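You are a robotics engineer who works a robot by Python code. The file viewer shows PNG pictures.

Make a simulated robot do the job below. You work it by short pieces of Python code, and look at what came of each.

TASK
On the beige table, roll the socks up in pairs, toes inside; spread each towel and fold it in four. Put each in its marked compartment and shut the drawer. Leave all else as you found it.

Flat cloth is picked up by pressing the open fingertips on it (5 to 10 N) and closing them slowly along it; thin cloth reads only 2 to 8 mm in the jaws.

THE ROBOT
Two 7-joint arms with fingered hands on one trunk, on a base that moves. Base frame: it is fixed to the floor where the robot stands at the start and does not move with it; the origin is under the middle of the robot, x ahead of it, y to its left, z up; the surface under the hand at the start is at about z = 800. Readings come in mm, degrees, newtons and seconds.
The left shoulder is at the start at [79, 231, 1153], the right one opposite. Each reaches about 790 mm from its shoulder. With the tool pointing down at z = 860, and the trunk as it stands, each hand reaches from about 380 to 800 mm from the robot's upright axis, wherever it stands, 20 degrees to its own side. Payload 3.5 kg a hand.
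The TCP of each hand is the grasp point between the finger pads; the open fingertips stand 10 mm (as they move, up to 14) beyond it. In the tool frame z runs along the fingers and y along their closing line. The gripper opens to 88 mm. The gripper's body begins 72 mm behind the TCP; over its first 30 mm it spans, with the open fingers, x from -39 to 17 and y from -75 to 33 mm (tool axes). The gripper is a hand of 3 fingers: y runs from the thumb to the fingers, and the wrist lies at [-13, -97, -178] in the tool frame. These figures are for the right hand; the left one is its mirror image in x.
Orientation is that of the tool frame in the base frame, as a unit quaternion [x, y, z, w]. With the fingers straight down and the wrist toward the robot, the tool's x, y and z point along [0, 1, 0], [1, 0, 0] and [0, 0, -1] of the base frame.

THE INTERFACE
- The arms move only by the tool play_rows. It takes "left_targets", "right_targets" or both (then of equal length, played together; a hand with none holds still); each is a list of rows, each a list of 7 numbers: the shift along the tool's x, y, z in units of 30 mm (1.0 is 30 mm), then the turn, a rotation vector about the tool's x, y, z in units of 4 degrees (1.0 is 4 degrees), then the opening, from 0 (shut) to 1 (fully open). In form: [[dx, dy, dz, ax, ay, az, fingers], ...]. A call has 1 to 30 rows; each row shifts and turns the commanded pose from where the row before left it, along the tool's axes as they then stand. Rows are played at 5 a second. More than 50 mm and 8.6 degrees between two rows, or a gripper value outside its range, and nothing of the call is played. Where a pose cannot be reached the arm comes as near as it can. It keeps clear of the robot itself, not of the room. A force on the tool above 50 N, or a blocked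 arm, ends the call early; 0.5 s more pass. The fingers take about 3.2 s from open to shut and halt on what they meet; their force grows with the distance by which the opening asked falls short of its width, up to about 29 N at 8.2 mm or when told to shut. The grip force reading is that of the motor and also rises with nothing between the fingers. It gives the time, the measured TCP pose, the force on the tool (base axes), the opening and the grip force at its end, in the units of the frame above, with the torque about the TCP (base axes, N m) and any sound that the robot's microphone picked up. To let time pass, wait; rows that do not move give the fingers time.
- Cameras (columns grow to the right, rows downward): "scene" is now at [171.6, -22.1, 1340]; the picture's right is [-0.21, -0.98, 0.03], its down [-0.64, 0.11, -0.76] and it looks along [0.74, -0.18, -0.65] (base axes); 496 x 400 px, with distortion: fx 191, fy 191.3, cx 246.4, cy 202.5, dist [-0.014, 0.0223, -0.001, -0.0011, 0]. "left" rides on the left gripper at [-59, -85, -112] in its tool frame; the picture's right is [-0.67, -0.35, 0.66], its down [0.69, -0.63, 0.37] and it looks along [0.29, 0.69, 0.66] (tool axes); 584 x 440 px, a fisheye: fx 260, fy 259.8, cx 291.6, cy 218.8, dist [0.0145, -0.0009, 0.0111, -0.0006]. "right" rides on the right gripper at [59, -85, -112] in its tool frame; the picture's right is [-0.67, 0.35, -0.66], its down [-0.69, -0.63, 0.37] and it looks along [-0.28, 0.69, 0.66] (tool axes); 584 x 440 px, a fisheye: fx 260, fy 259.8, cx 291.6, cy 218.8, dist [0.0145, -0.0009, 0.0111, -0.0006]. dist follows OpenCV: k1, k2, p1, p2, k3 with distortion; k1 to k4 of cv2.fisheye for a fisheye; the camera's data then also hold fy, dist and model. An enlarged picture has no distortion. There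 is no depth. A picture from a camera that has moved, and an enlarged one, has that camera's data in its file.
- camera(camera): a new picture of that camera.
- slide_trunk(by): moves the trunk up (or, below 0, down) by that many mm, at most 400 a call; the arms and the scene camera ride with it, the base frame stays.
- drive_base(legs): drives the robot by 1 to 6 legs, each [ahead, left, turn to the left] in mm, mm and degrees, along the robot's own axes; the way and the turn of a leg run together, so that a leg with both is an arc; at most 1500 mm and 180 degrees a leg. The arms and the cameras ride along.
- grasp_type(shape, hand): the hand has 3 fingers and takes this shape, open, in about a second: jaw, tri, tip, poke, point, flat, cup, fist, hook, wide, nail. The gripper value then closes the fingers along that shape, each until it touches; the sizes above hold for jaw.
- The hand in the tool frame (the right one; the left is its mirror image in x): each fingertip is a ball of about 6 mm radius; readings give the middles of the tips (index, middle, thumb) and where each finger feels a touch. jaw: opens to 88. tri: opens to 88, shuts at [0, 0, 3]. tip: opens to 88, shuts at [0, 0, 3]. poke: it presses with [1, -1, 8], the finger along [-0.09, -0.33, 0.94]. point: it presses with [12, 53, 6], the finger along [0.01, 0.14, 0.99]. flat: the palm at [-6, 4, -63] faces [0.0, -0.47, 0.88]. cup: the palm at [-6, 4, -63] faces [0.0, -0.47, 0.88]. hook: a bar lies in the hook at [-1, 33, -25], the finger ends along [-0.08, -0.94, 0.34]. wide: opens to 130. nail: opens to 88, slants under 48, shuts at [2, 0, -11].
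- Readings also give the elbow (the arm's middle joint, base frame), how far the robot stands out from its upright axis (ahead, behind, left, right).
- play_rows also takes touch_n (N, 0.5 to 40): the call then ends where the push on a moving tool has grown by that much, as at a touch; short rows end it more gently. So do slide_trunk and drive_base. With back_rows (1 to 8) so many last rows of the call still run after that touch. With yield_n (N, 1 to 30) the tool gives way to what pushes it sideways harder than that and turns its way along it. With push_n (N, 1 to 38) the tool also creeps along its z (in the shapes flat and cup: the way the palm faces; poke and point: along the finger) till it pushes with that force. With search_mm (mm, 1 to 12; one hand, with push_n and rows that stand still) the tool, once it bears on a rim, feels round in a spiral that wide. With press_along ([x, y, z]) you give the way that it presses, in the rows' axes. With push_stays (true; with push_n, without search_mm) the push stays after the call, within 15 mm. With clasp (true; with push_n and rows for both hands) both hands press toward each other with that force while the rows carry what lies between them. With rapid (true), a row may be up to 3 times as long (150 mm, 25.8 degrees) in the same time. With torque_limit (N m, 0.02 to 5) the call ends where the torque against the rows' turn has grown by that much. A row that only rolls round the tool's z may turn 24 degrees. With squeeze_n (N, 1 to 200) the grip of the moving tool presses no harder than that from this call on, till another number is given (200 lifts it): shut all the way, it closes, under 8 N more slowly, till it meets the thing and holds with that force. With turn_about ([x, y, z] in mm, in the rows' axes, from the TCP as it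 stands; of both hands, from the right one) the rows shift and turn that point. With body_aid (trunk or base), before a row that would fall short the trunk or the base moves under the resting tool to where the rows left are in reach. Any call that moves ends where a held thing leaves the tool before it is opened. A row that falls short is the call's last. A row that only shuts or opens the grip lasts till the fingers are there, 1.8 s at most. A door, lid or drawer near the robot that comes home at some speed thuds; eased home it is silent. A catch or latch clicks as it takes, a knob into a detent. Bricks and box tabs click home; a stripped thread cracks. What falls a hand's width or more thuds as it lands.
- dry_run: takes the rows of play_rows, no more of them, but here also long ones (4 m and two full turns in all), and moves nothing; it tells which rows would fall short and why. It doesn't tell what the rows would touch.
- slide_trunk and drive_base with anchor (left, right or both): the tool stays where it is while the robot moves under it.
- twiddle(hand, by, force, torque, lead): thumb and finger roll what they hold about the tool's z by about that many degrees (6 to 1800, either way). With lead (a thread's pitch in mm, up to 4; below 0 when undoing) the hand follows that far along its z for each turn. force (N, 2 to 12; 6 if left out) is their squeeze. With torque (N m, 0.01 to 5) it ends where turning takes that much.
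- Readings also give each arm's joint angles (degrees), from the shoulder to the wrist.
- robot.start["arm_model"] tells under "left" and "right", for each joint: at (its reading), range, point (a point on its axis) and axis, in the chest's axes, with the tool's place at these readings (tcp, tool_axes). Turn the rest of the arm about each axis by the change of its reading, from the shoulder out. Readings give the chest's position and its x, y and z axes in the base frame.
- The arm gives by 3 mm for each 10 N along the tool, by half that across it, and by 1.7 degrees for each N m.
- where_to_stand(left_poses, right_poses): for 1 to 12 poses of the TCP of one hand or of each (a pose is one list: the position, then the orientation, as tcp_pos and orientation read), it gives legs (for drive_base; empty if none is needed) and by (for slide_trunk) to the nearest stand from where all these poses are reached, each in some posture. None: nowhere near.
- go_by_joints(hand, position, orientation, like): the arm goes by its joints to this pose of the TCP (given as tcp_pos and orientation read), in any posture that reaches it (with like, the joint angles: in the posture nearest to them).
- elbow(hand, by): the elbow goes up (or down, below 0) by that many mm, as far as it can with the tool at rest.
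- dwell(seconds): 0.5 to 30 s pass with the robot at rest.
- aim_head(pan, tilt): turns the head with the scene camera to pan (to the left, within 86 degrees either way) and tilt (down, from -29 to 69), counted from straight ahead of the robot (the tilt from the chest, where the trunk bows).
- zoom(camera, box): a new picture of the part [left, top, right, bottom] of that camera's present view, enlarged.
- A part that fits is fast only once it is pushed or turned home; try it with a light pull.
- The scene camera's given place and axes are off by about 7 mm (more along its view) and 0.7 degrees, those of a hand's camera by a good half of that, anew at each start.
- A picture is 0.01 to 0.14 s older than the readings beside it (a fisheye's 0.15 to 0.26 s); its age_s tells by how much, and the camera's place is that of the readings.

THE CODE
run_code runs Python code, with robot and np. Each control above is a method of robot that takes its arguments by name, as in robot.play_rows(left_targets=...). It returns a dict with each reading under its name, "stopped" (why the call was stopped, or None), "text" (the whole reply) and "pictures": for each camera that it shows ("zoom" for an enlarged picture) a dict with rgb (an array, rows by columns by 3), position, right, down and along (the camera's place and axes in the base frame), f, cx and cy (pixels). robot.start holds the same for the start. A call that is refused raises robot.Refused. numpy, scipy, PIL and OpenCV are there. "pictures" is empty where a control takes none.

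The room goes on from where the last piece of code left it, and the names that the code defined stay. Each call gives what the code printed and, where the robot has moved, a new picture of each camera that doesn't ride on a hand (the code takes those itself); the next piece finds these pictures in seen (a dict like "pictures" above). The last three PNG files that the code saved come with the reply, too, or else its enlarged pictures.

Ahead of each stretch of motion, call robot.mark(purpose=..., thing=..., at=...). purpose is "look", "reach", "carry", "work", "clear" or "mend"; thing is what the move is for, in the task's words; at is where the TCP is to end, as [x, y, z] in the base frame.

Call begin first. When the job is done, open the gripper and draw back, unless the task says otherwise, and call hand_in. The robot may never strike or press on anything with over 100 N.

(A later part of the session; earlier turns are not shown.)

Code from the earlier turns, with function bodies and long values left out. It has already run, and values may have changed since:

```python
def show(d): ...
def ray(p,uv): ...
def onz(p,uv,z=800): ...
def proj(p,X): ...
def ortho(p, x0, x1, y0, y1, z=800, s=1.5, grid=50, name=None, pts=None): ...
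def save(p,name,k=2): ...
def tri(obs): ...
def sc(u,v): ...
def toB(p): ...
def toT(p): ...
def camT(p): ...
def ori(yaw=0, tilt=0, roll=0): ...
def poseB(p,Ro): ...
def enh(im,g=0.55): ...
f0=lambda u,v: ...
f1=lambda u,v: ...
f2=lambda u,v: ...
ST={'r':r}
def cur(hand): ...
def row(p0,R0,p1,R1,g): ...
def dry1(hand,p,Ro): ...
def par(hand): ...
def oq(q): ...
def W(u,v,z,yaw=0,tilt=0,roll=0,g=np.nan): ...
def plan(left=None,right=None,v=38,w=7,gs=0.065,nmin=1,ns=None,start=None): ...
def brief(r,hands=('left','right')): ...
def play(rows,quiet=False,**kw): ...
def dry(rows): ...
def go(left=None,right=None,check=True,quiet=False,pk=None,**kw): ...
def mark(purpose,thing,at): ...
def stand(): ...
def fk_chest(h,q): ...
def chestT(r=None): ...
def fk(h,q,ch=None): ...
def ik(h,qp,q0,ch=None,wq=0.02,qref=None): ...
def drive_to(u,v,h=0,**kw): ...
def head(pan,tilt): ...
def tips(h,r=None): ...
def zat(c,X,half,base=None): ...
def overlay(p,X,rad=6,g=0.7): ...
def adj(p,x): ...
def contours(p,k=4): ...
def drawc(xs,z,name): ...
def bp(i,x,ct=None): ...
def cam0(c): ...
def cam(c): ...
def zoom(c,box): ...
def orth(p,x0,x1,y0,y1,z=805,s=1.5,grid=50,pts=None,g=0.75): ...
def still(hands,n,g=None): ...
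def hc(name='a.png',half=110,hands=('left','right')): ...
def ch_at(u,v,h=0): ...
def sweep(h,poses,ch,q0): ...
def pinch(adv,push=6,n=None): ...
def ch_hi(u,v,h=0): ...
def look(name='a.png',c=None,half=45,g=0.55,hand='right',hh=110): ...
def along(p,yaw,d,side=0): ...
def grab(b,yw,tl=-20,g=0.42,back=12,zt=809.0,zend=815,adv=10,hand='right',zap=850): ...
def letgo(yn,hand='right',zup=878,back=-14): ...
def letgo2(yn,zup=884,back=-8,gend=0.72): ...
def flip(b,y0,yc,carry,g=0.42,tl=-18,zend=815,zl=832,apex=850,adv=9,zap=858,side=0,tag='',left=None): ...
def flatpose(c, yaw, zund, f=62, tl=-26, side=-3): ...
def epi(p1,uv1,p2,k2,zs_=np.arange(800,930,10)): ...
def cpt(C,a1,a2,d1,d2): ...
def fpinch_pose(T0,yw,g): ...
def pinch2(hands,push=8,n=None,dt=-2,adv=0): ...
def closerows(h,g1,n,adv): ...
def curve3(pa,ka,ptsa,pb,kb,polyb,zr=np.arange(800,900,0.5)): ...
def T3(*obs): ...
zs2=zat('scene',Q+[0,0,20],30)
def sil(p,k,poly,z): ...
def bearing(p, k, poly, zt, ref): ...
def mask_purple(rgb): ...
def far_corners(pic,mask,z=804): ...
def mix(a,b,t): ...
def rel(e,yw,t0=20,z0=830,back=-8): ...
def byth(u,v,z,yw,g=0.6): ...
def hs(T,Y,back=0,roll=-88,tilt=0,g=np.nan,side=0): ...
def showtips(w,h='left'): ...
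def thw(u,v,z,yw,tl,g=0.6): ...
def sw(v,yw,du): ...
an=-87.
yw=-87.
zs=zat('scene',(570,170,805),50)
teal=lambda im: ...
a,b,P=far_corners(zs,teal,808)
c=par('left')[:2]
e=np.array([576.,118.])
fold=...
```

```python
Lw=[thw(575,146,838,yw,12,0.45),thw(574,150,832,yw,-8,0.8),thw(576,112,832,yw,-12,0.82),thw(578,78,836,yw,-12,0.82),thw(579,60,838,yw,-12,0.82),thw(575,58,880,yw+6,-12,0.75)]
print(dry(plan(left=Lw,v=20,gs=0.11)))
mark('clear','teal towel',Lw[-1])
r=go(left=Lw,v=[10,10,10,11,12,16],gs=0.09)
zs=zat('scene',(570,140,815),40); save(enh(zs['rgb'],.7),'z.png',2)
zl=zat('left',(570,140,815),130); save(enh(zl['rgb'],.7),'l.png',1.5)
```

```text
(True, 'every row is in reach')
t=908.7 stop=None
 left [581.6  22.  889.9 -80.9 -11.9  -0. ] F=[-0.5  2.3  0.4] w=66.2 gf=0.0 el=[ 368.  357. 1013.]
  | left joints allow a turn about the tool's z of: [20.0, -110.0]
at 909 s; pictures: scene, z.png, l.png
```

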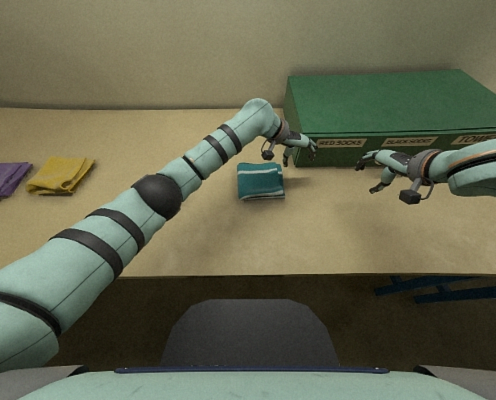

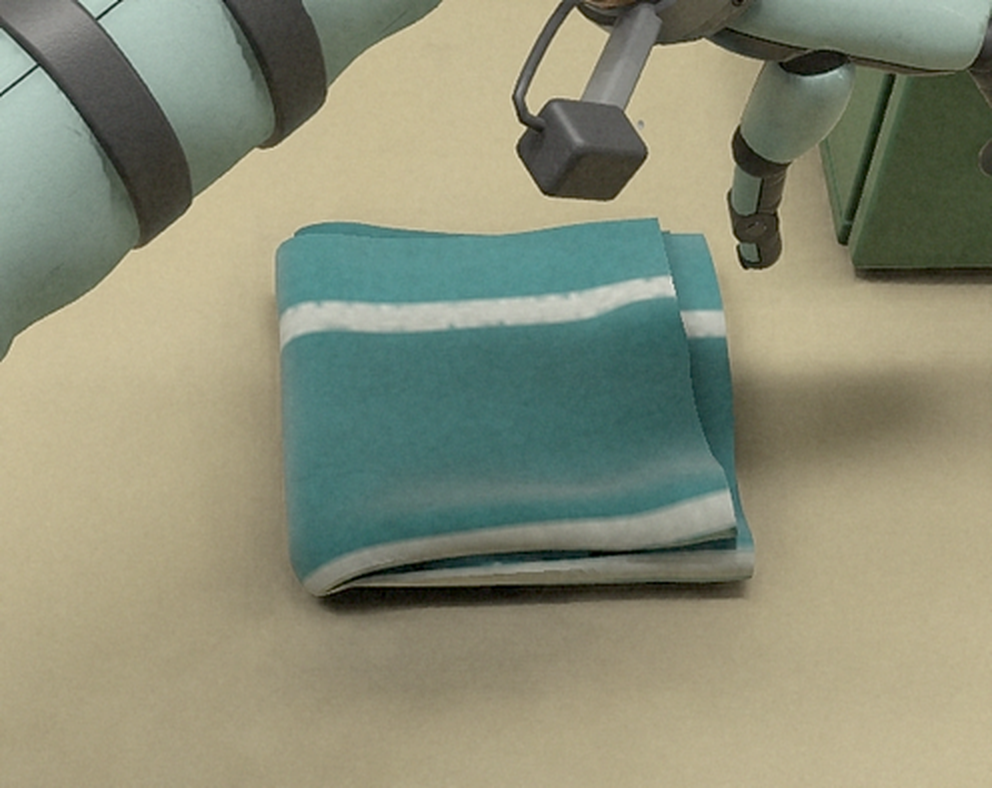

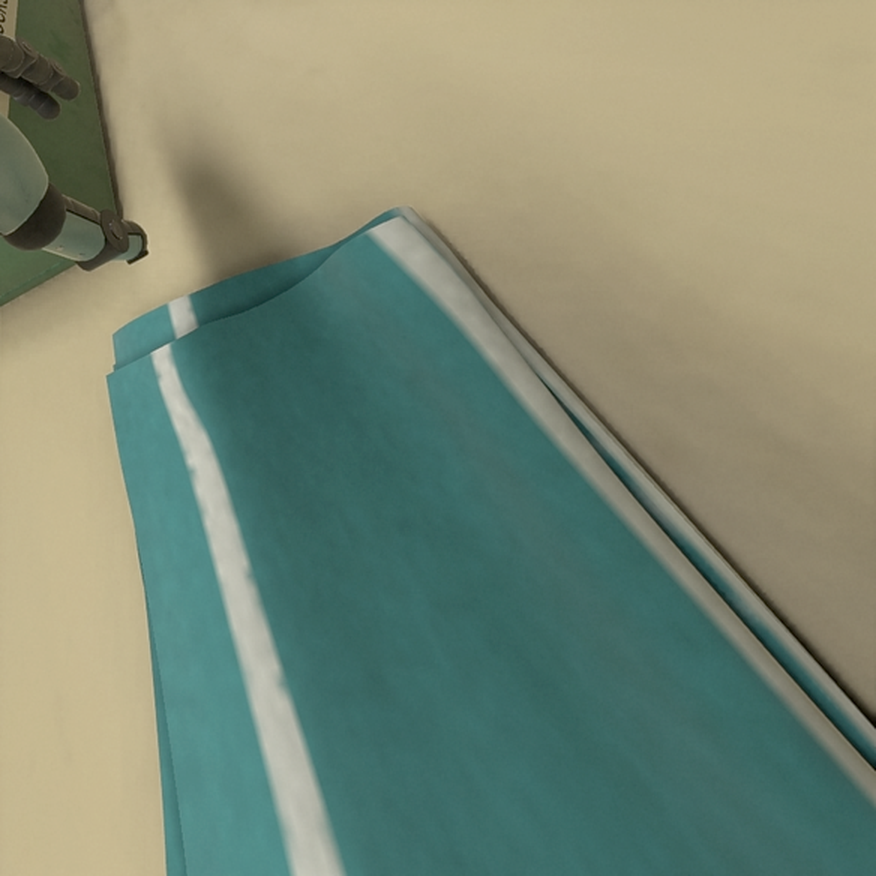

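```python
print('teal')
T3((zs,2,(657,219)),(zl,1.5,(107,375)));T3((zs,2,(706,236)),(zl,1.5,(113,334)));T3((zs,2,(732,492)),(zl,1.5,(372,232)));T3((zs,2,(752,560)),(zl,1.5,(405,208)))
print(onz(zs,np.array([(280,245),(300,590)])/2,820))
zs=zat('scene',(620,-330,860),45); save(enh(zs['rgb'],.7),'z.png',2)
pr=cam('right'); save(enh(pr['rgb'],.7),'r.png',1.5)
zl=zat('left',(620,-330,860),70); save(enh(zl['rgb'],.7),'l.png',1.5)
```

```text
teal
[645.3  79.7 823.4] [0.7 0.7]
[653.6  58.6 805.3] [0.8 0.8]
[513.2  71.4 838.5] [1.5 1.5]
[501.2  62.5 818.3] [0.7 0.7]
[[639.4 214.4 820. ]
 [491.6 206.3 820. ]]
at 909 s; pictures: z.png, r.png, l.png
```

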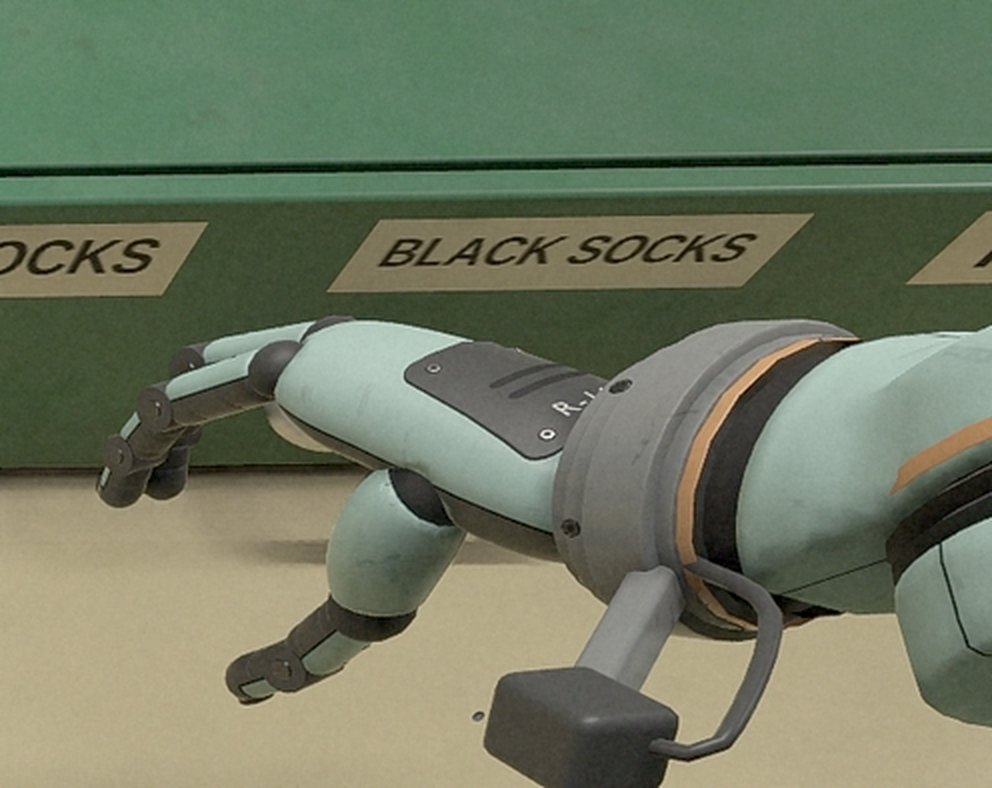

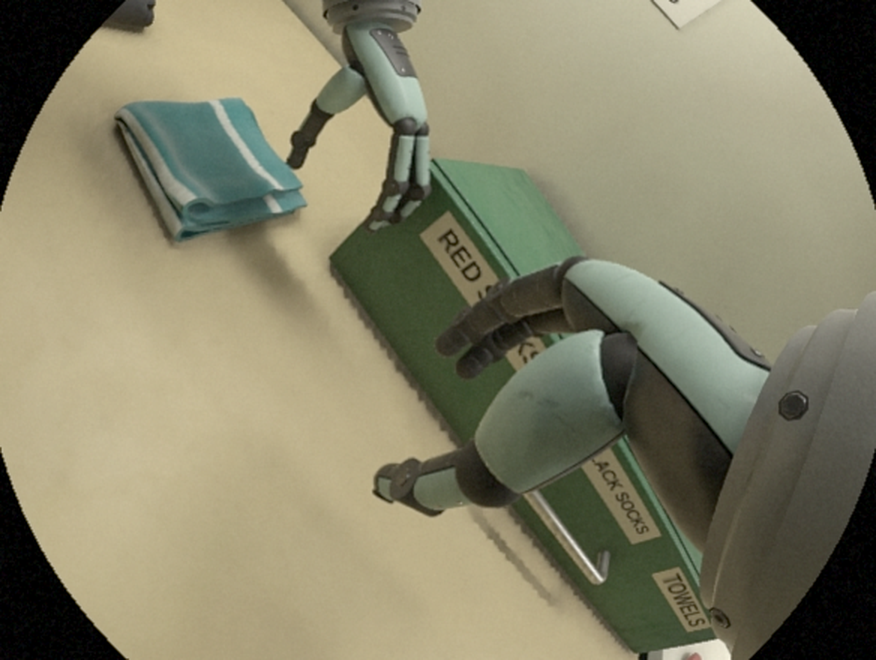

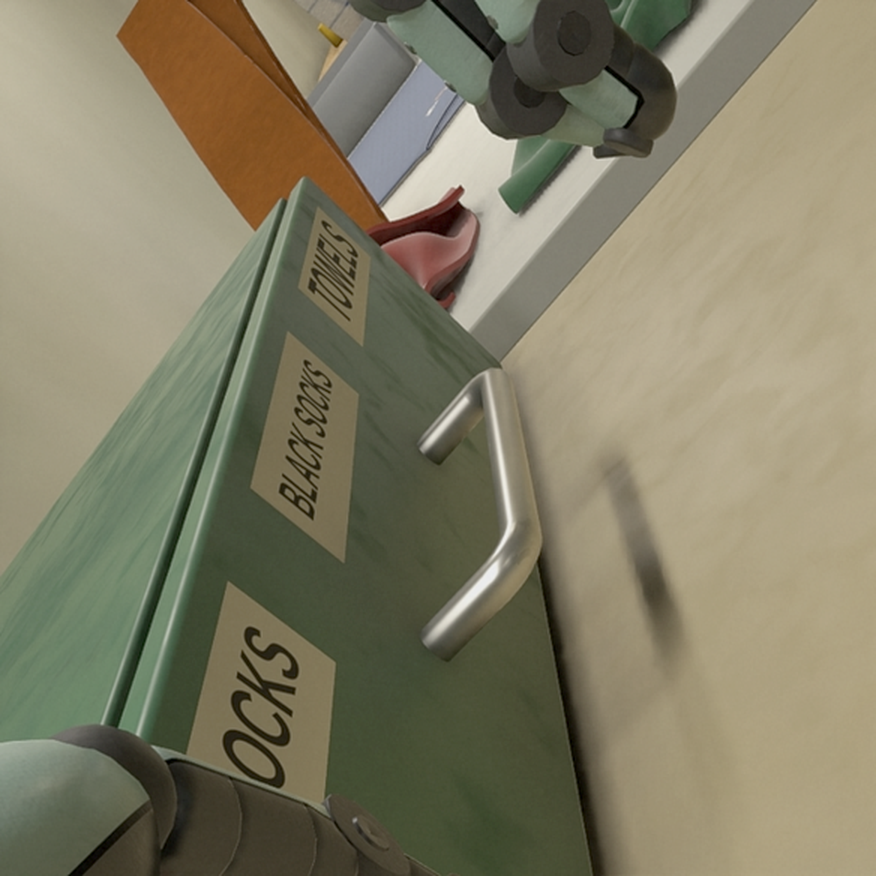

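```python
print('handle right bend'); T3((zl,1.5,(492,378)),(pr,1.5,(599,579)))
print('handle right foot'); T3((zl,1.5,(430,452)),(pr,1.5,(603,555)))
print('label corners')
T3((zl,1.5,(250,488)),(zs,2,(380,220)));T3((zl,1.5,(344,562)),(zs,2,(328,291)));T3((zl,1.5,(288,332)),(zs,2,(813,214)));T3((zl,1.5,(358,394)),(zs,2,(744,287)))
for uv in [(436,642),(520,545),(492,378),(430,452)]: 
    for z in (865,870,875): print(uv,onz(zl,np.array(uv)/1.5,z).round(1))
print(onz(pr,np.array([(331,260),(640,652)])/1.5,803))
```

```text
handle right bend
[ 598.2 -401.   862.7] [1.4 1.4]
handle right foot
[ 636.  -407.9  859.7] [1. 1.]
label corners
[ 636.3 -248.2  927.6] [0.8 0.8]
[ 636.3 -248.9  895.6] [1.1 1.1]
[ 636.4 -399.7  926.9] [1.1 1.1]
[ 636.5 -401.4  894.6] [0.9 0.9]
(436, 642) [[ 630.6 -231.6  865. ]]
(436, 642) [[ 625.3 -217.   870. ]]
(436, 642) [[ 620.  -202.5  875. ]]
(520, 545) [[ 594.9 -237.   865. ]]
(520, 545) [[ 591.1 -222.2  870. ]]
(520, 545) [[ 587.2 -207.5  875. ]]
(492, 378) [[ 594.8 -385.9  865. ]]
(492, 378) [[ 591. -365.  870.]]
(492, 378) [[ 587.1 -344.1  875. ]]
(430, 452) [[ 629.1 -382.2  865. ]]
(430, 452) [[ 623.9 -361.5  870. ]]
(430, 452) [[ 618.6 -340.8  875. ]]
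[[ 643.9    4.2  803. ]
 [ 651.4 -685.7  803. ]]
at 909 s; pictures: none, as the robot has not moved
```

```python
mark('clear','teal towel',(530,400,950))
r=go(left=[W(560,90,940,-60,-12,0,0.7),W(530,400,955,-20,-15,0,0.7)],v=[30,42])
mark('reach','drawer handle',(598,-325,861))
r=drive_to(-130,-170,0)
print(stand()); brief(ST['r'])
ps=cam('scene'); save(ps,'s.png',2)
zs=zat('scene',(620,-325,860),40); save(enh(zs['rgb'],.7),'z.png',2)
```

```text
t=911.6 stop=None
 left [528.9 401.  955.3 -19.9 -15.4  -0.2] F=[0.4 0.4 2.2] w=64.7 gf=0.1 el=[ 222.  663. 1001.]
  | left joints allow a turn about the tool's z of: [280.0, -60.0]
stand [-130.7 -168.8   -0.3]
t=914.5 stop=None
 left [378.4  51.  955.9 -19.2 -15.2  -0. ] F=[0.5 1.7 2. ] w=64.7 gf=0.0 el=[  68.  311. 1001.]
 right [ 324.9 -470.5  940.1   16.5   -9.8    0.1] F=[-0.1 -0.8  0.8] w=53.5 gf=0.0 el=[  -0. -702. 1177.]
[-130.7 -168.8   -0.3]
t=914.5 stop=None
 left [378.4  51.  955.9 -19.2 -15.2  -0. ] F=[0.5 1.7 2. ] w=64.7 gf=0.0 el=[  68.  311. 1001.]
 right [ 324.9 -470.5  940.1   16.5   -9.8    0.1] F=[-0.1 -0.8  0.8] w=53.5 gf=0.0 el=[  -0. -702. 1177.]
at 914 s; pictures: scene, s.png, z.png
```

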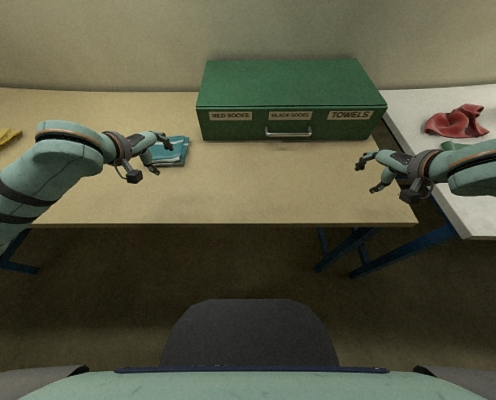

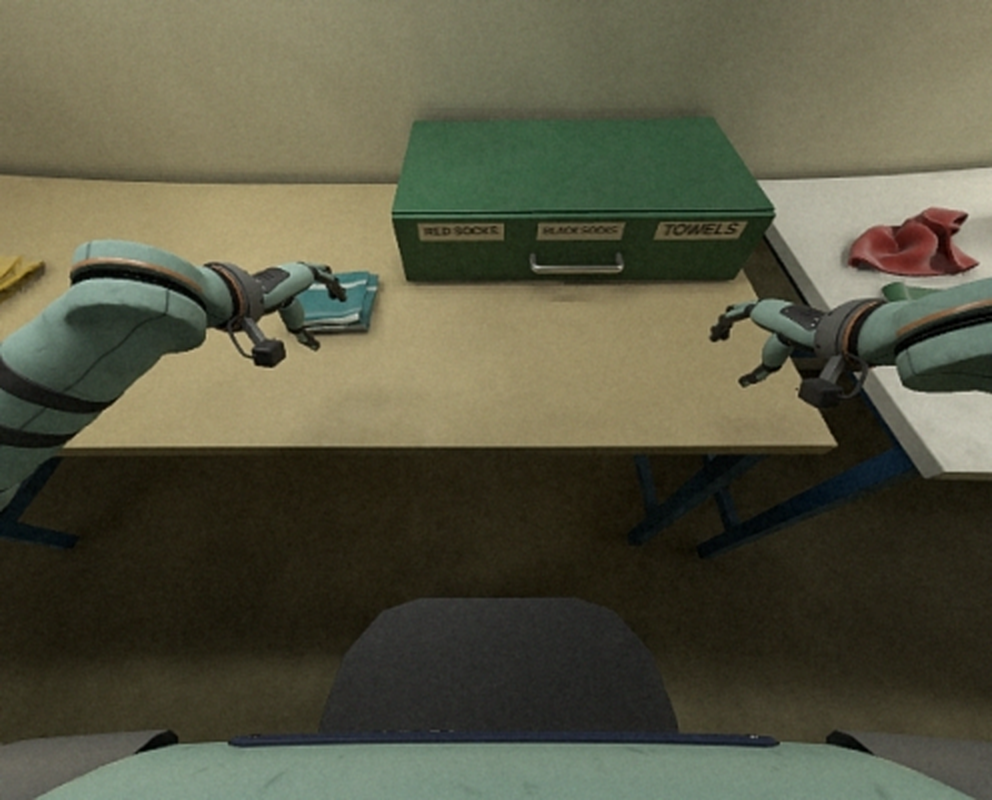

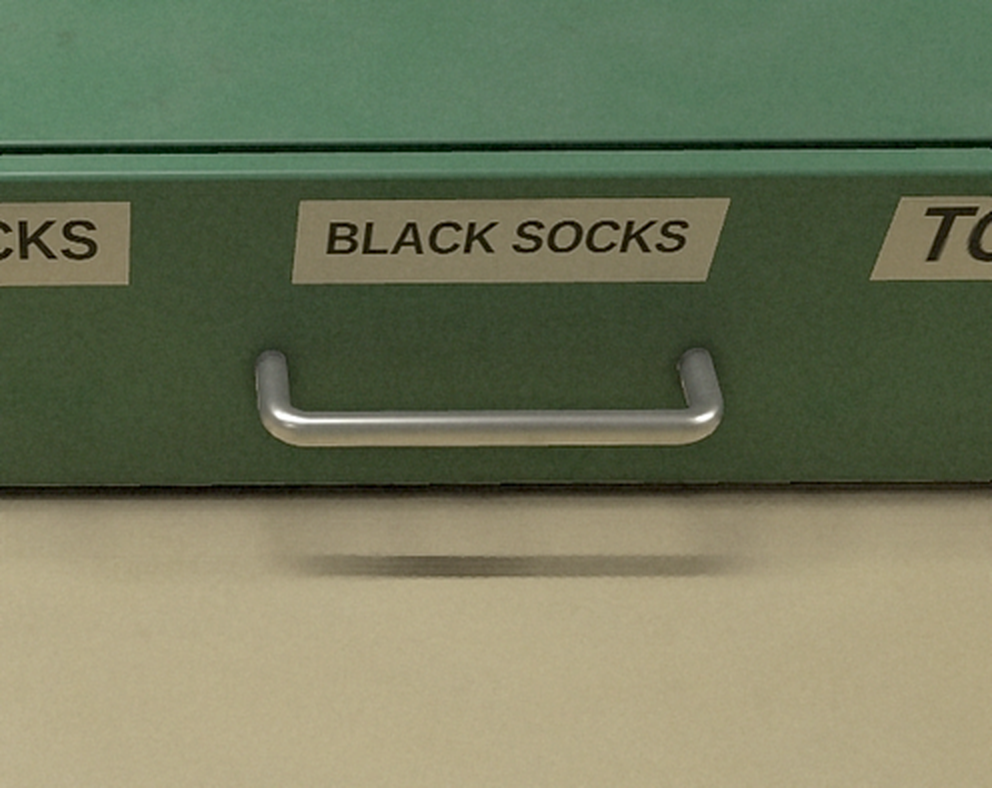

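```python
print(onz(zs,np.array([(280,420),(490,427),(702,420),(272,358),(696,356)])/2,861).round(1))
print(onz(zs,np.array([(0,492),(990,490)])/2,800).round(1))
T3((zs,2,(300,201)),(zl,1.5,(250,488)));T3((zs,2,(272,362)),(zl,1.5,(436,642)))
Hc=(597,-325,861); tl=-28
Rw=[hs(Hc,0,50,roll=0,tilt=tl,g=0.34),hs(Hc,0,-6,roll=0,tilt=tl,g=0.34),W(300,-325,856,0,tl,0,0.0)]
print(dry(plan(right=Rw,v=40,gs=0.2)))
print(showtips(Rw[1],'right'))
r=go(right=[hs(Hc,0,55,roll=0,tilt=tl,g=0.34)])
zr=zat('right',Hc,110); save(enh(zr['rgb'],.7),'r.png',1.5)
```

```text
[[ 605.8 -242.4  861. ]
 [ 601.  -320.   861. ]
 [ 604.2 -399.   861. ]
 [ 642.2 -241.5  861. ]
 [ 641.7 -403.5  861. ]]
[[ 640.2 -134.9  800. ]
 [ 637.6 -539.   800. ]]
[ 635.3 -245.5  928.3] [0.9 0.9]
[ 634.8 -240.8  863. ] [1.4 1.4]
(True, 'every row is in reach')
[[ 619.5 -320.   863.3]
 [ 619.7 -334.   862.9]
 [ 582.2 -325.   844.1]]
t=916.6 stop=None
 right [ 571.2 -323.6  910.6   -0.1  -28.1   -0.3] F=[ 0.5  0.5 -0.8] w=30.8 gf=0.0 el=[ 190. -533. 1006.]
  | right joints allow a turn about the tool's z of: [110.0, -40.0]
at 917 s; pictures: scene, r.png
```

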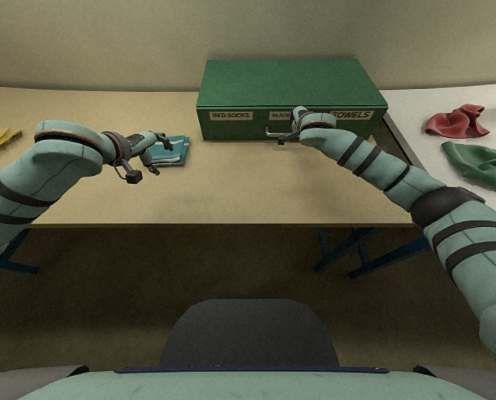

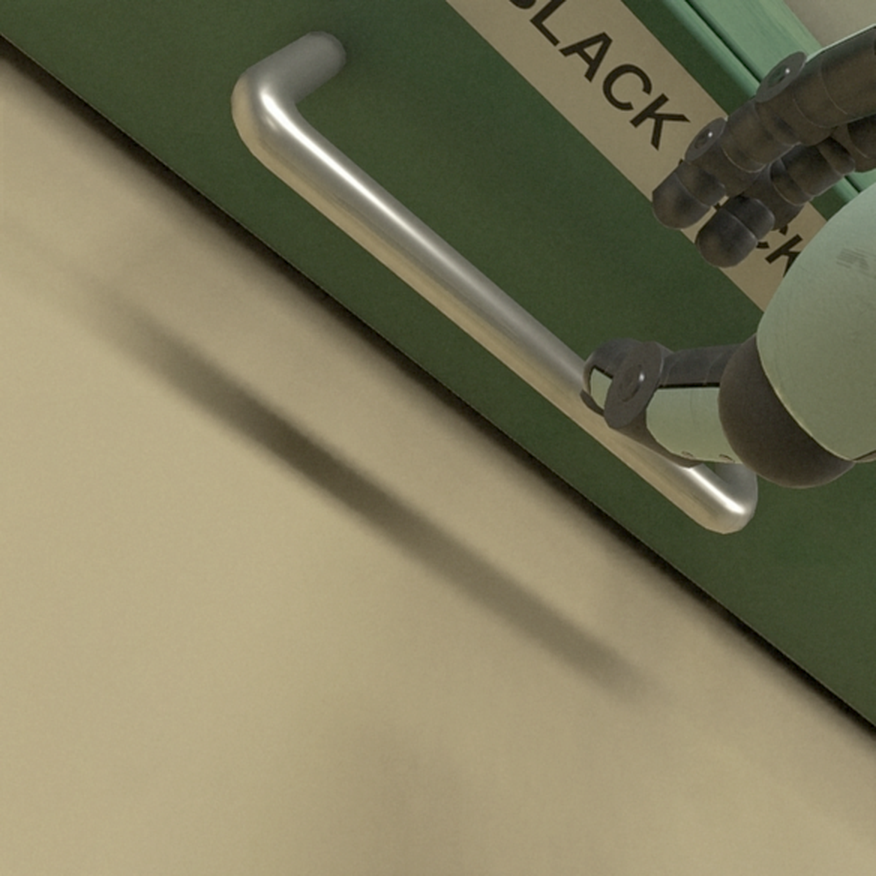

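```python
T3((zs,2,(281,419)),(zr,1.5,(263,108)));T3((zs,2,(700,418)),(zr,1.5,(728,505)))
T3((zs,2,(272,363)),(zr,1.5,(323,55)))
for z in (858,862,866): print(z,onz(zr,np.array([(350,198),(470,298),(560,372)])/1.5,z).round(1), onz(zs,np.array([(490,427)])/2,z).round(1))
print(onz(zr,np.array([(10,48),(440,392),(860,735)])/1.5,800).round(1))
```

```text
[ 615.4 -244.   854. ] [0.1 0.1]
[ 591.1 -393.3  870.8] [1. 1.]
[ 642.5 -242.1  859.4] [0.8 0.8]
858 [[ 604.7 -272.6  858. ]
 [ 604.8 -310.2  858. ]
 [ 605.1 -341.5  858. ]] [[ 604.8 -321.   858. ]]
862 [[ 599.1 -272.2  862. ]
 [ 599.1 -308.6  862. ]
 [ 599.5 -338.8  862. ]] [[ 599.7 -319.6  862. ]]
866 [[ 593.4 -271.9  866. ]
 [ 593.5 -306.9  866. ]
 [ 593.8 -336.   866. ]] [[ 594.6 -318.3  866. ]]
[[ 641.7 -185.3  800. ]
 [ 638.8 -337.9  800. ]
 [ 631.7 -558.2  800. ]]
at 917 s; pictures: none, as the robot has not moved
```

```python
Hc=(598.5,-322,862.5)
g1=hs(Hc,0,-5,roll=0,tilt=tl,g=0.34); g2=g1.copy(); g2[6]=0
r=go(right=[g1,g1,g2,g2],v=12,gs=0.07,ns=[0,1,0,2])
zr=zat('right',Hc,90); save(enh(zr['rgb'],.7),'r.png',1.2)
```

```text
t=920.1 stop=None
 right [ 600.9 -321.3  851.8   -0.1  -27.7    0.1] F=[-4.9  1.4 -7.1] w=5.5 gf=29.4 el=[ 196. -502.  991.]
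  | left_mean force: [0.27, 1.79, 1.73]
  | right_mean force: [-2.61, 0.93, -3.77]
  | right_touch: [[3.8, 3.7, -4.9], [-8.8, 3.1, -3.7], [0.3, -2.9, -6.9]]
  | right joints allow a turn about the tool's z of: [80.0, -40.0]
at 920 s; pictures: scene, r.png
```

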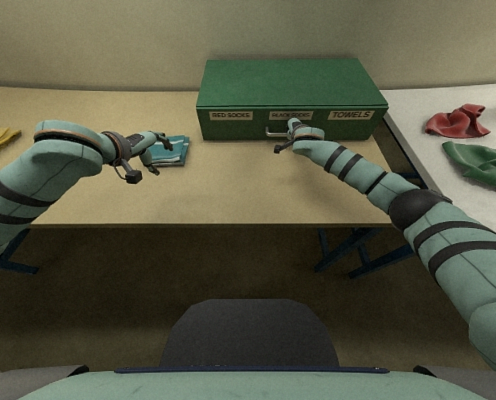

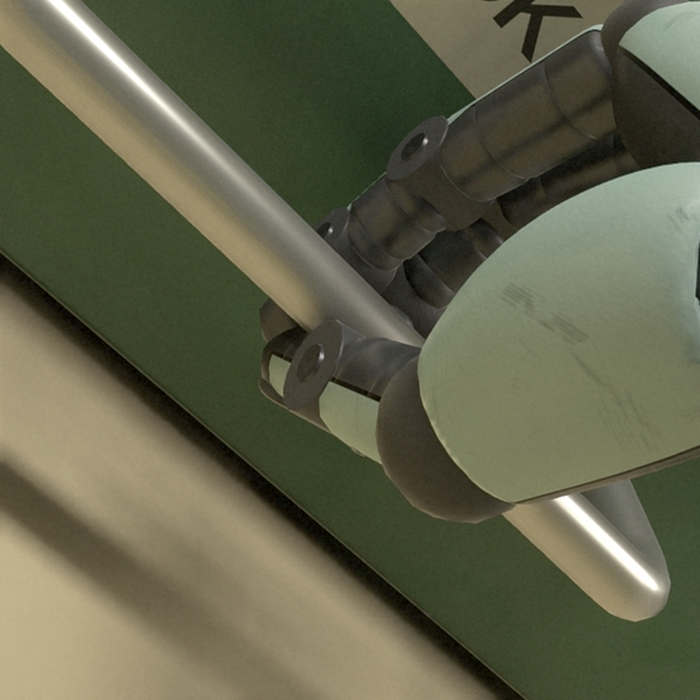

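```python
mark('work','drawer: pull it open',(330,-322,856))
p=par('right')
r=go(right=[p+np.array([-20,0,0,0,0,0,0])],v=7,pk=dict(touch_n=20))
if not r['stopped']:
    p=par('right')
    r=go(right=[p+np.array([-170,0,0,0,0,0,0])],v=16,pk=dict(yield_n=6))
ps=cam('scene'); save(ps,'s.png',2)
```

```text
t=921.3 stop=None
 right [ 583.  -321.4  851.5   -0.1  -27.7    0.1] F=[ 3.7  2.8 -6.8] w=3.5 gf=29.3 el=[ 187. -517.  986.]
  | right_touch: [[3.3, 5.0, -4.3], [-9.9, 5.0, -5.0], [0.6, -2.3, -6.0]]
  | right joints allow a turn about the tool's z of: [90.0, -40.0]
t=924.0 stop=None
 right [ 412.4 -320.7  850.7   -0.4  -29.1    0.3] F=[ 3.3  0.4 -2.9] w=2.9 gf=28.9 el=[  87. -575.  920.]
  | right_touch: [[4.0, 6.4, -4.2], [-6.1, 3.9, -3.0], [1.6, -0.6, -5.1]]
  | right joints allow a turn about the tool's z of: [80.0, -80.0]
at 924 s; pictures: scene, s.png
```

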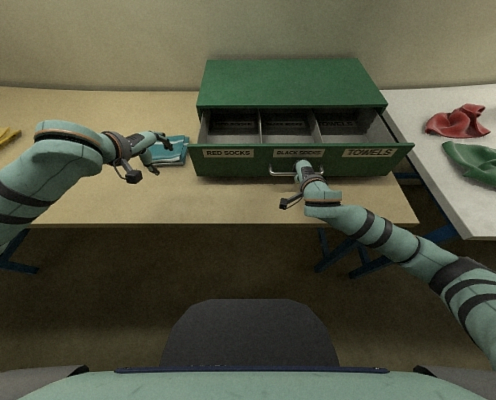

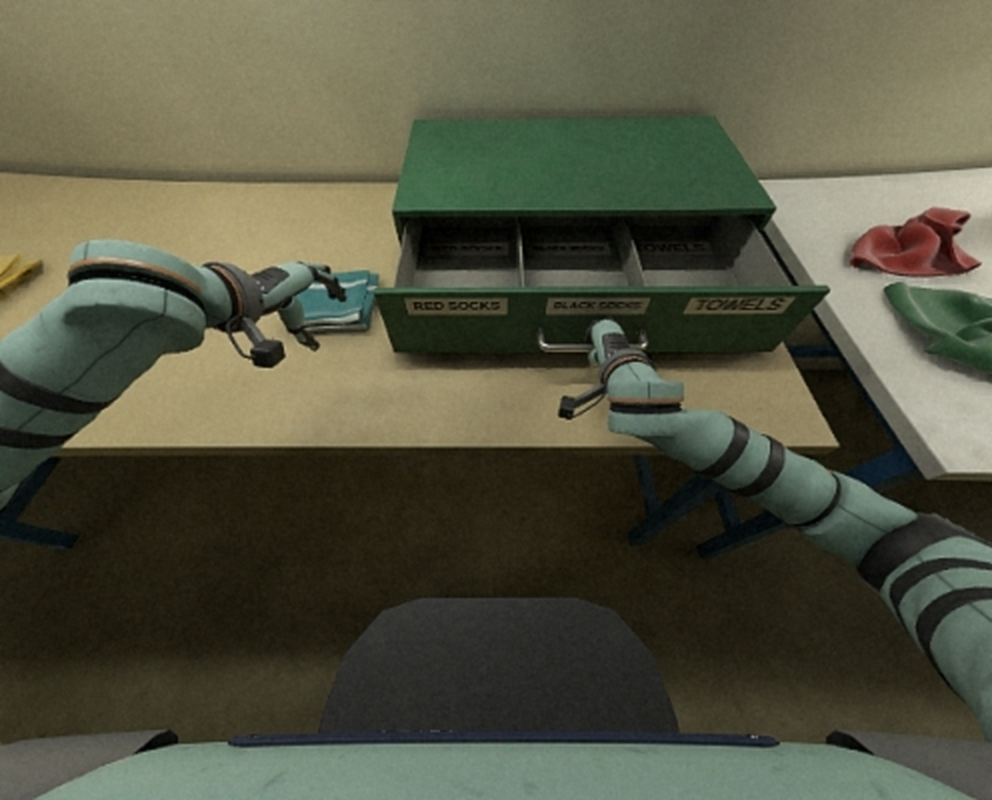

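```python
p=par('right')
for d in (90,110,130): print(d,dry(plan(right=[p+np.array([-d,0,0,0,0,0,0])],v=20)))
d=115
r=go(right=[p+np.array([-d,0,0,0,0,0,0])],v=8,pk=dict(touch_n=7))
ps=cam('scene'); save(ps,'s.png',2)
zs=zat('scene',(500,-330,860),125); save(enh(zs['rgb'],.6),'z.png',2)
```

```text
90 (True, 'every row is in reach')
110 (True, 'every row is in reach')
130 (True, 'every row is in reach')
t=929.0 stop=None
 right [ 297.8 -320.5  850.7   -0.3  -29.     0.4] F=[ 3.9  4.3 -4.6] w=2.9 gf=29.2 el=[  13. -591.  897.]
  | right_touch: [[5.2, 6.0, -4.3], [-6.7, 4.2, -3.2], [1.2, -1.2, -5.1]]
  | right joints allow a turn about the tool's z of: [70.0, -110.0]
at 929 s; pictures: scene, s.png, z.png
```

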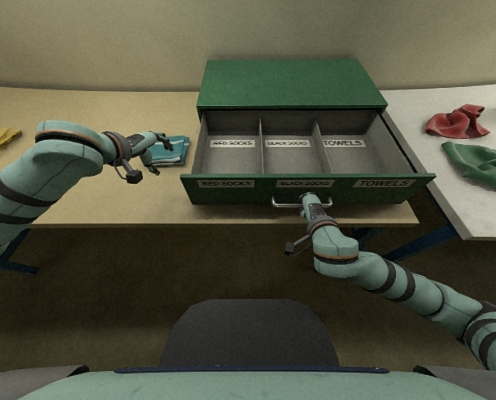

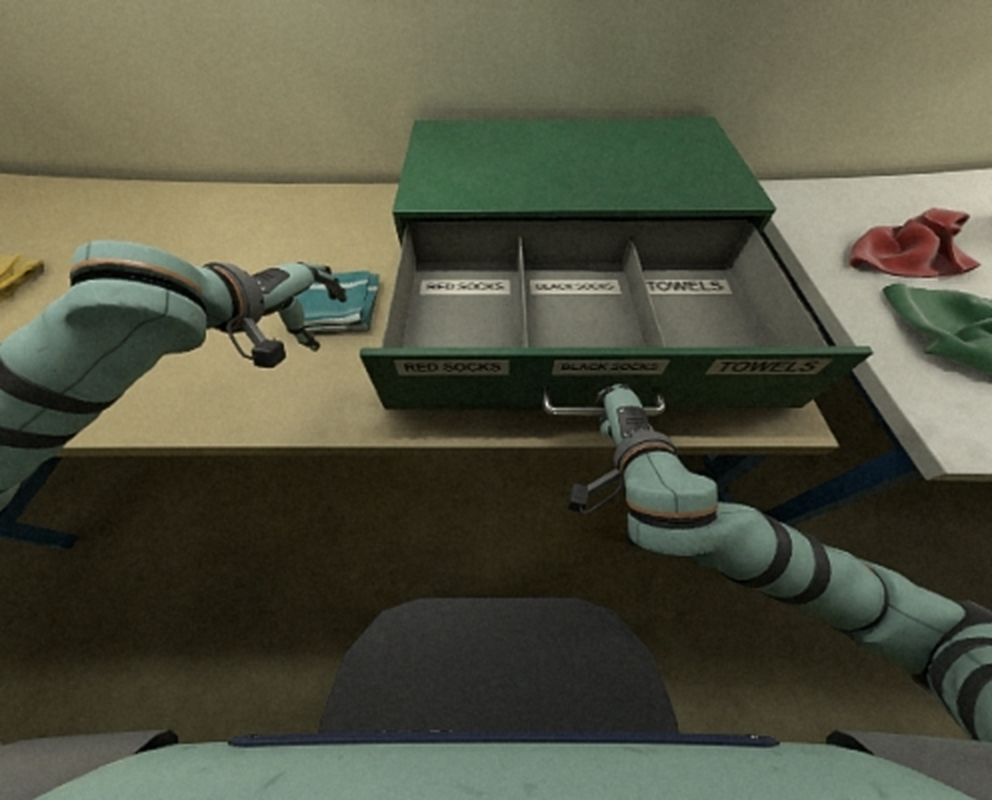

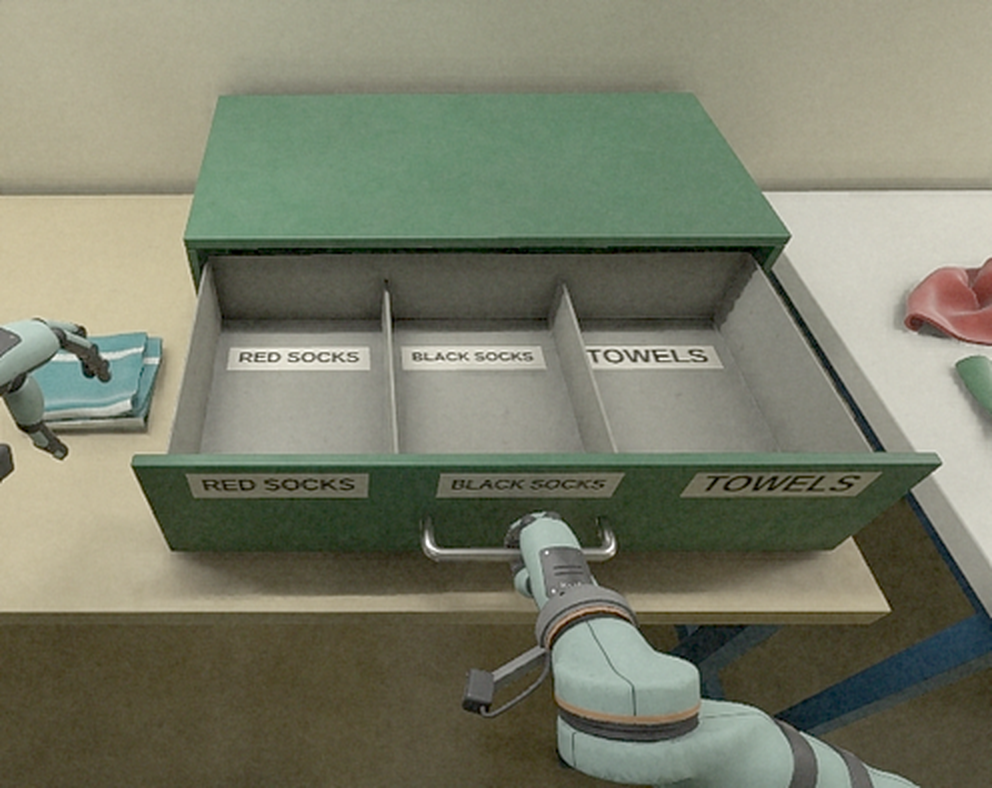

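```python
def onu(p,uv,u):
    a=onz(p,uv,700.); b=onz(p,uv,1000.); t=(u-a[:,0])/(b[:,0]-a[:,0]); return a+(b-a)*t[:,None]
def onv(p,uv,v):
    a=onz(p,uv,700.); b=onz(p,uv,1000.); t=(v-a[:,1])/(b[:,1]-a[:,1]); return a+(b-a)*t[:,None]
for z in (808,814,820): print(z,onz(zs,np.array([(222,319),(390,319),(553,318),(718,317)])/2,z).round(0).tolist())
for u in (650,660,670): print(u,onu(zs,np.array([(207,257),(386,282),(564,285),(757,254),(222,319),(718,317)])/2,u).round(0).tolist())
print('front',onu(zs,np.array([(133,465),(942,463),(170,550),(832,548)])/2,333.5).round(0).tolist())
print('front top back',onz(zs,np.array([(135,454),(935,453)])/2,937).round(0).tolist())
print('box',onu(zs,np.array([(185,241),(790,237),(195,250),(778,247)])/2,655).round(0).tolist())
for z in (885,895,915,925): print(z,onz(zs,np.array([(168,453),(207,257),(397,453),(386,282),(617,452),(564,285),(878,452),(757,254)])/2,z).round(0)[:,:2].tolist())
```

```text
808 [[692.0, -6.0, 808.0], [691.0, -226.0, 808.0], [691.0, -438.0, 808.0], [692.0, -653.0, 808.0]]
814 [[684.0, -8.0, 814.0], [683.0, -225.0, 814.0], [683.0, -435.0, 814.0], [684.0, -647.0, 814.0]]
820 [[676.0, -10.0, 820.0], [675.0, -224.0, 820.0], [675.0, -432.0, 820.0], [676.0, -642.0, 820.0]]
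650 [[650.0, -13.0, 921.0], [650.0, -214.0, 889.0], [650.0, -421.0, 884.0], [650.0, -624.0, 921.0], [650.0, -16.0, 840.0], [650.0, -623.0, 840.0]]
660 [[660.0, -11.0, 915.0], [660.0, -215.0, 882.0], [660.0, -425.0, 877.0], [660.0, -631.0, 915.0], [660.0, -14.0, 832.0], [660.0, -630.0, 832.0]]
670 [[670.0, -8.0, 909.0], [670.0, -216.0, 876.0], [670.0, -429.0, 870.0], [670.0, -638.0, 909.0], [670.0, -11.0, 825.0], [670.0, -637.0, 824.0]]
front [[334.0, 4.0, 942.0], [334.0, -645.0, 941.0], [334.0, 7.0, 813.0], [334.0, -644.0, 812.0]]
front top back [[350.0, 7.0, 937.0], [347.0, -650.0, 937.0]]
box [[655.0, 8.0, 937.0], [655.0, -652.0, 938.0], [655.0, -0.0, 926.0], [655.0, -646.0, 926.0]]
885 [[396.0, 0.0], [708.0, 1.0], [395.0, -215.0], [656.0, -215.0], [395.0, -421.0], [649.0, -421.0], [394.0, -663.0], [708.0, -666.0]]
895 [[387.0, -4.0], [692.0, -3.0], [386.0, -214.0], [642.0, -214.0], [386.0, -415.0], [634.0, -415.0], [385.0, -652.0], [692.0, -654.0]]
915 [[370.0, -11.0], [660.0, -11.0], [369.0, -211.0], [612.0, -211.0], [369.0, -403.0], [605.0, -403.0], [368.0, -629.0], [660.0, -631.0]]
925 [[361.0, -15.0], [644.0, -15.0], [360.0, -210.0], [597.0, -210.0], [360.0, -397.0], [591.0, -397.0], [359.0, -617.0], [644.0, -620.0]]
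at 929 s; pictures: none, as the robot has not moved
```

```python
p=par('right'); p0=p.copy(); p0[6]=0.34
mark('clear','drawer handle',(270,-340,990))
a=hs(p[:3],0,0,roll=0,tilt=-29,g=0.34); b=hs(p[:3],0,60,roll=0,tilt=-29,g=0.36)
Rw=[a,b,W(330,-335,1005,8,-22,0,0.6)]
print(dry(plan(right=Rw)))
r=go(right=Rw,v=[10,16,30],gs=0.09)
mark('reach','teal towel and black socks',(520,137,830))
r=drive_to(-40,270,0)
ps=cam('scene'); save(ps,'s.png',2)
zs=zat('scene',(560,140,815),36); save(enh(zs['rgb'],.7),'z.png',2)
zs2=zat('scene',(550,425,820),30); save(enh(zs2['rgb'],.45),'z2.png',2)
```

```text
(False, 'right hand would fall short: row 7, 8, 9, 10 (row 7: joint 4 at its end (1 is at the shoulder); short by 27.0 mm and 0.0 degrees; another posture of the arm reaches the last pose; with body_aid the robot looks for a place from which the rows are in reach)')
NOT PLAYED right hand would fall short: row 7, 8, 9, 10, 11, 12 (row 7: joint 4 at its end (1 is at the shoulder); short by 16.0 mm and 0.0 degrees; another posture of the arm reaches the last pose; with body_aid the robot looks for a place from which the rows are in reach)
Traceback (most recent call last):
  File "code288", line 7, in <module>
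    r=go(right=Rw,v=[10,16,30],gs=0.09)
  File "code14", line 78, in go
    if not ok: print('NOT PLAYED',t); raise RuntimeError('unreachable')
                                      ^^^^^^^^^^^^^^^^^^^^^^^^^^^^^^^^^
RuntimeError: unreachable
at 929 s; pictures: scene
```

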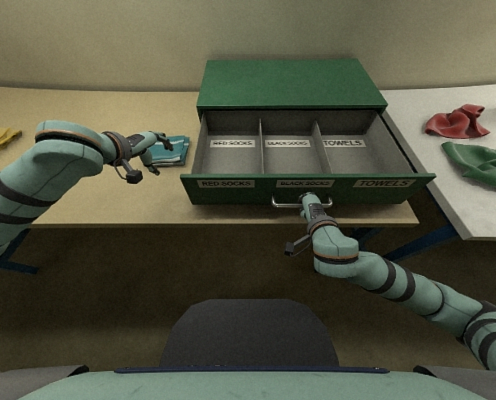

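```python
for Rw in ([a,W(286,-321,880,4,-25,0,0.36),W(278,-322,925,35,-16,0,0.4),W(300,-325,985,48,-14,0,0.45),W(400,-335,1010,25,-20,0,0.6)],
           [a,W(286,-321,880,4,-25,0,0.36),W(275,-322,925,50,-18,0,0.4),W(300,-325,985,62,-18,0,0.45),W(400,-335,1010,25,-20,0,0.6)]):
    print(dry(plan(right=Rw,v=20)))
    print([showtips(w,'right')[:2,0].max() for w in Rw])
```

```text
(False, 'right hand would fall short: row 8, 9, 10, 11, 12, 13, 14, 15, 16, 17 (row 8: joint 4 at its end (1 is at the shoulder); short by 6.0 mm and 2.0 degrees; another posture of the arm reaches the last pose; with body_aid the robot looks for a place from which the rows are in reach)')
[np.float64(317.6), np.float64(307.6), np.float64(302.4), np.float64(323.9), np.float64(432.3)]
(False, 'right hand would fall short: row 6, 7, 8, 9, 10, 11, 12, 13, 14, 15, 16, 17 (row 6: joint 4 at its end (1 is at the shoulder); short by 8.0 mm and 2.0 degrees; another posture of the arm reaches the last pose; with body_aid the robot looks for a place from which the rows are in reach)')
[np.float64(317.6), np.float64(307.6), np.float64(296.9), np.float64(319.9), np.float64(432.3)]
at 929 s; pictures: scene
```

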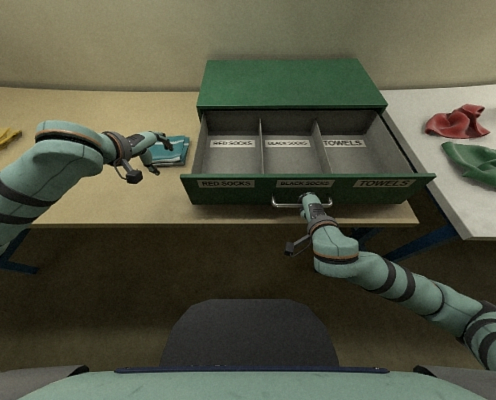

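```python
for Rw in ([a,W(285,-320,878,0,-27,0,0.36),W(280,-255,915,-12,-18,0,0.4),W(295,-215,985,-18,-10,0,0.45),W(420,-290,1005,5,-20,0,0.6)],
           [a,W(285,-320,878,0,-27,0,0.36),W(280,-230,905,-12,-18,0,0.4),W(300,-170,985,-18,-10,0,0.45),W(420,-280,1005,5,-20,0,0.6)]):
    ok,t=dry(plan(right=Rw,v=20)); print(ok,t)
    if ok: break
```

```text
False right hand would fall short: row 13, 14 (row 13: the arm would meet the robot's body; short by 24.0 mm and 3.0 degrees; another posture of the arm reaches the last pose; with body_aid the robot looks for a place from which the rows are in reach)
False right hand would fall short: row 14, 15, 16 (row 14: the arm would meet the robot's body; short by 15.0 mm and 1.0 degrees; another posture of the arm reaches the last pose; with body_aid the robot looks for a place from which the rows are in reach)
at 929 s; pictures: scene
```

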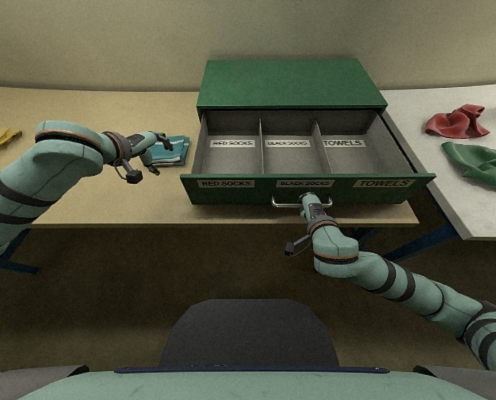

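```python
r=go(right=[a,W(281,-320,884,0,-26,0,0.38)],v=[10,12],gs=0.09)
print(tips('right'))
mark('reach','teal towel and black socks',(520,137,830))
s=stand()
r=robot.drive_base(legs=[[-2,385,0.3],[90,55,0]]); ST['r']=r; print(stand()); brief(r)
ps=cam('scene'); save(ps,'s.png',2)
zs=zat('scene',(560,140,815),36); save(enh(zs['rgb'],.7),'z.png',2)
zs2=zat('scene',(550,425,820),30); save(enh(zs2['rgb'],.45),'z2.png',2)
```

```text
NOT PLAYED right hand would fall short: row 7 (row 7: joint 4 at its end (1 is at the shoulder); short by 6.0 mm and 1.0 degrees; the last pose is in reach with the trunk moved by 50.0 mm; with body_aid the robot looks for a place from which the rows are in reach)
Traceback (most recent call last):
  File "code291", line 2, in <module>
    r=go(right=[a,W(281,-320,884,0,-26,0,0.38)],v=[10,12],gs=0.09)
  File "code14", line 78, in go
    if not ok: print('NOT PLAYED',t); raise RuntimeError('unreachable')
                                      ^^^^^^^^^^^^^^^^^^^^^^^^^^^^^^^^^
RuntimeError: unreachable
at 929 s; pictures: scene
```

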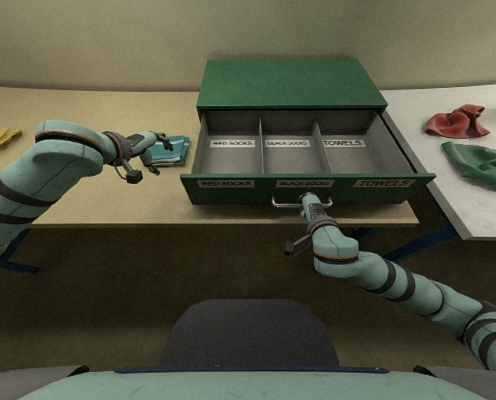

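```python
r=go(right=[a,W(291,-312,872,0,-24,0,0.36),W(286,-275,888,0,-18,0,0.38)],v=[10,10,14],gs=0.09)
print(tips('right'))
mark('reach','teal towel and black socks',(520,137,830))
r=robot.drive_base(legs=[[-4,370,0.3],[92,70,0]]); ST['r']=r; print(stand()); brief(r)
ps=cam('scene'); save(ps,'s.png',2)
zs=zat('scene',(560,140,815),36); save(enh(zs['rgb'],.7),'z.png',2)
zs2=zat('scene',(550,425,820),30); save(enh(zs2['rgb'],.45),'z2.png',2)
```

```text
t=933.3 stop=None
 right [ 284.5 -276.2  890.6    0.2  -18.    -0.2] F=[ 0.7 -0.4 -0.1] w=33.0 gf=0.0 el=[  45. -500.  859.]
  | right joints allow a turn about the tool's z of: [40.0, -330.0]
[[ 306.6 -271.   894. ]
 [ 306.2 -284.7  894.9]
 [ 262.5 -276.5  882.8]]
[-45.2 269.5   0.6]
t=937.1 stop=None
 left [464.5 498.5 955.5 -18.7 -15.4  -0.1] F=[0.8 1.4 1.7] w=64.7 gf=0.1 el=[ 153.  754. 1001.]
 right [372.9 169.4 890.5   0.7 -18.1  -0.2] F=[ 0.  -0.3  0.6] w=33.0 gf=0.0 el=[135. -58. 859.]
at 937 s; pictures: scene, s.png, z.png, z2.png
```

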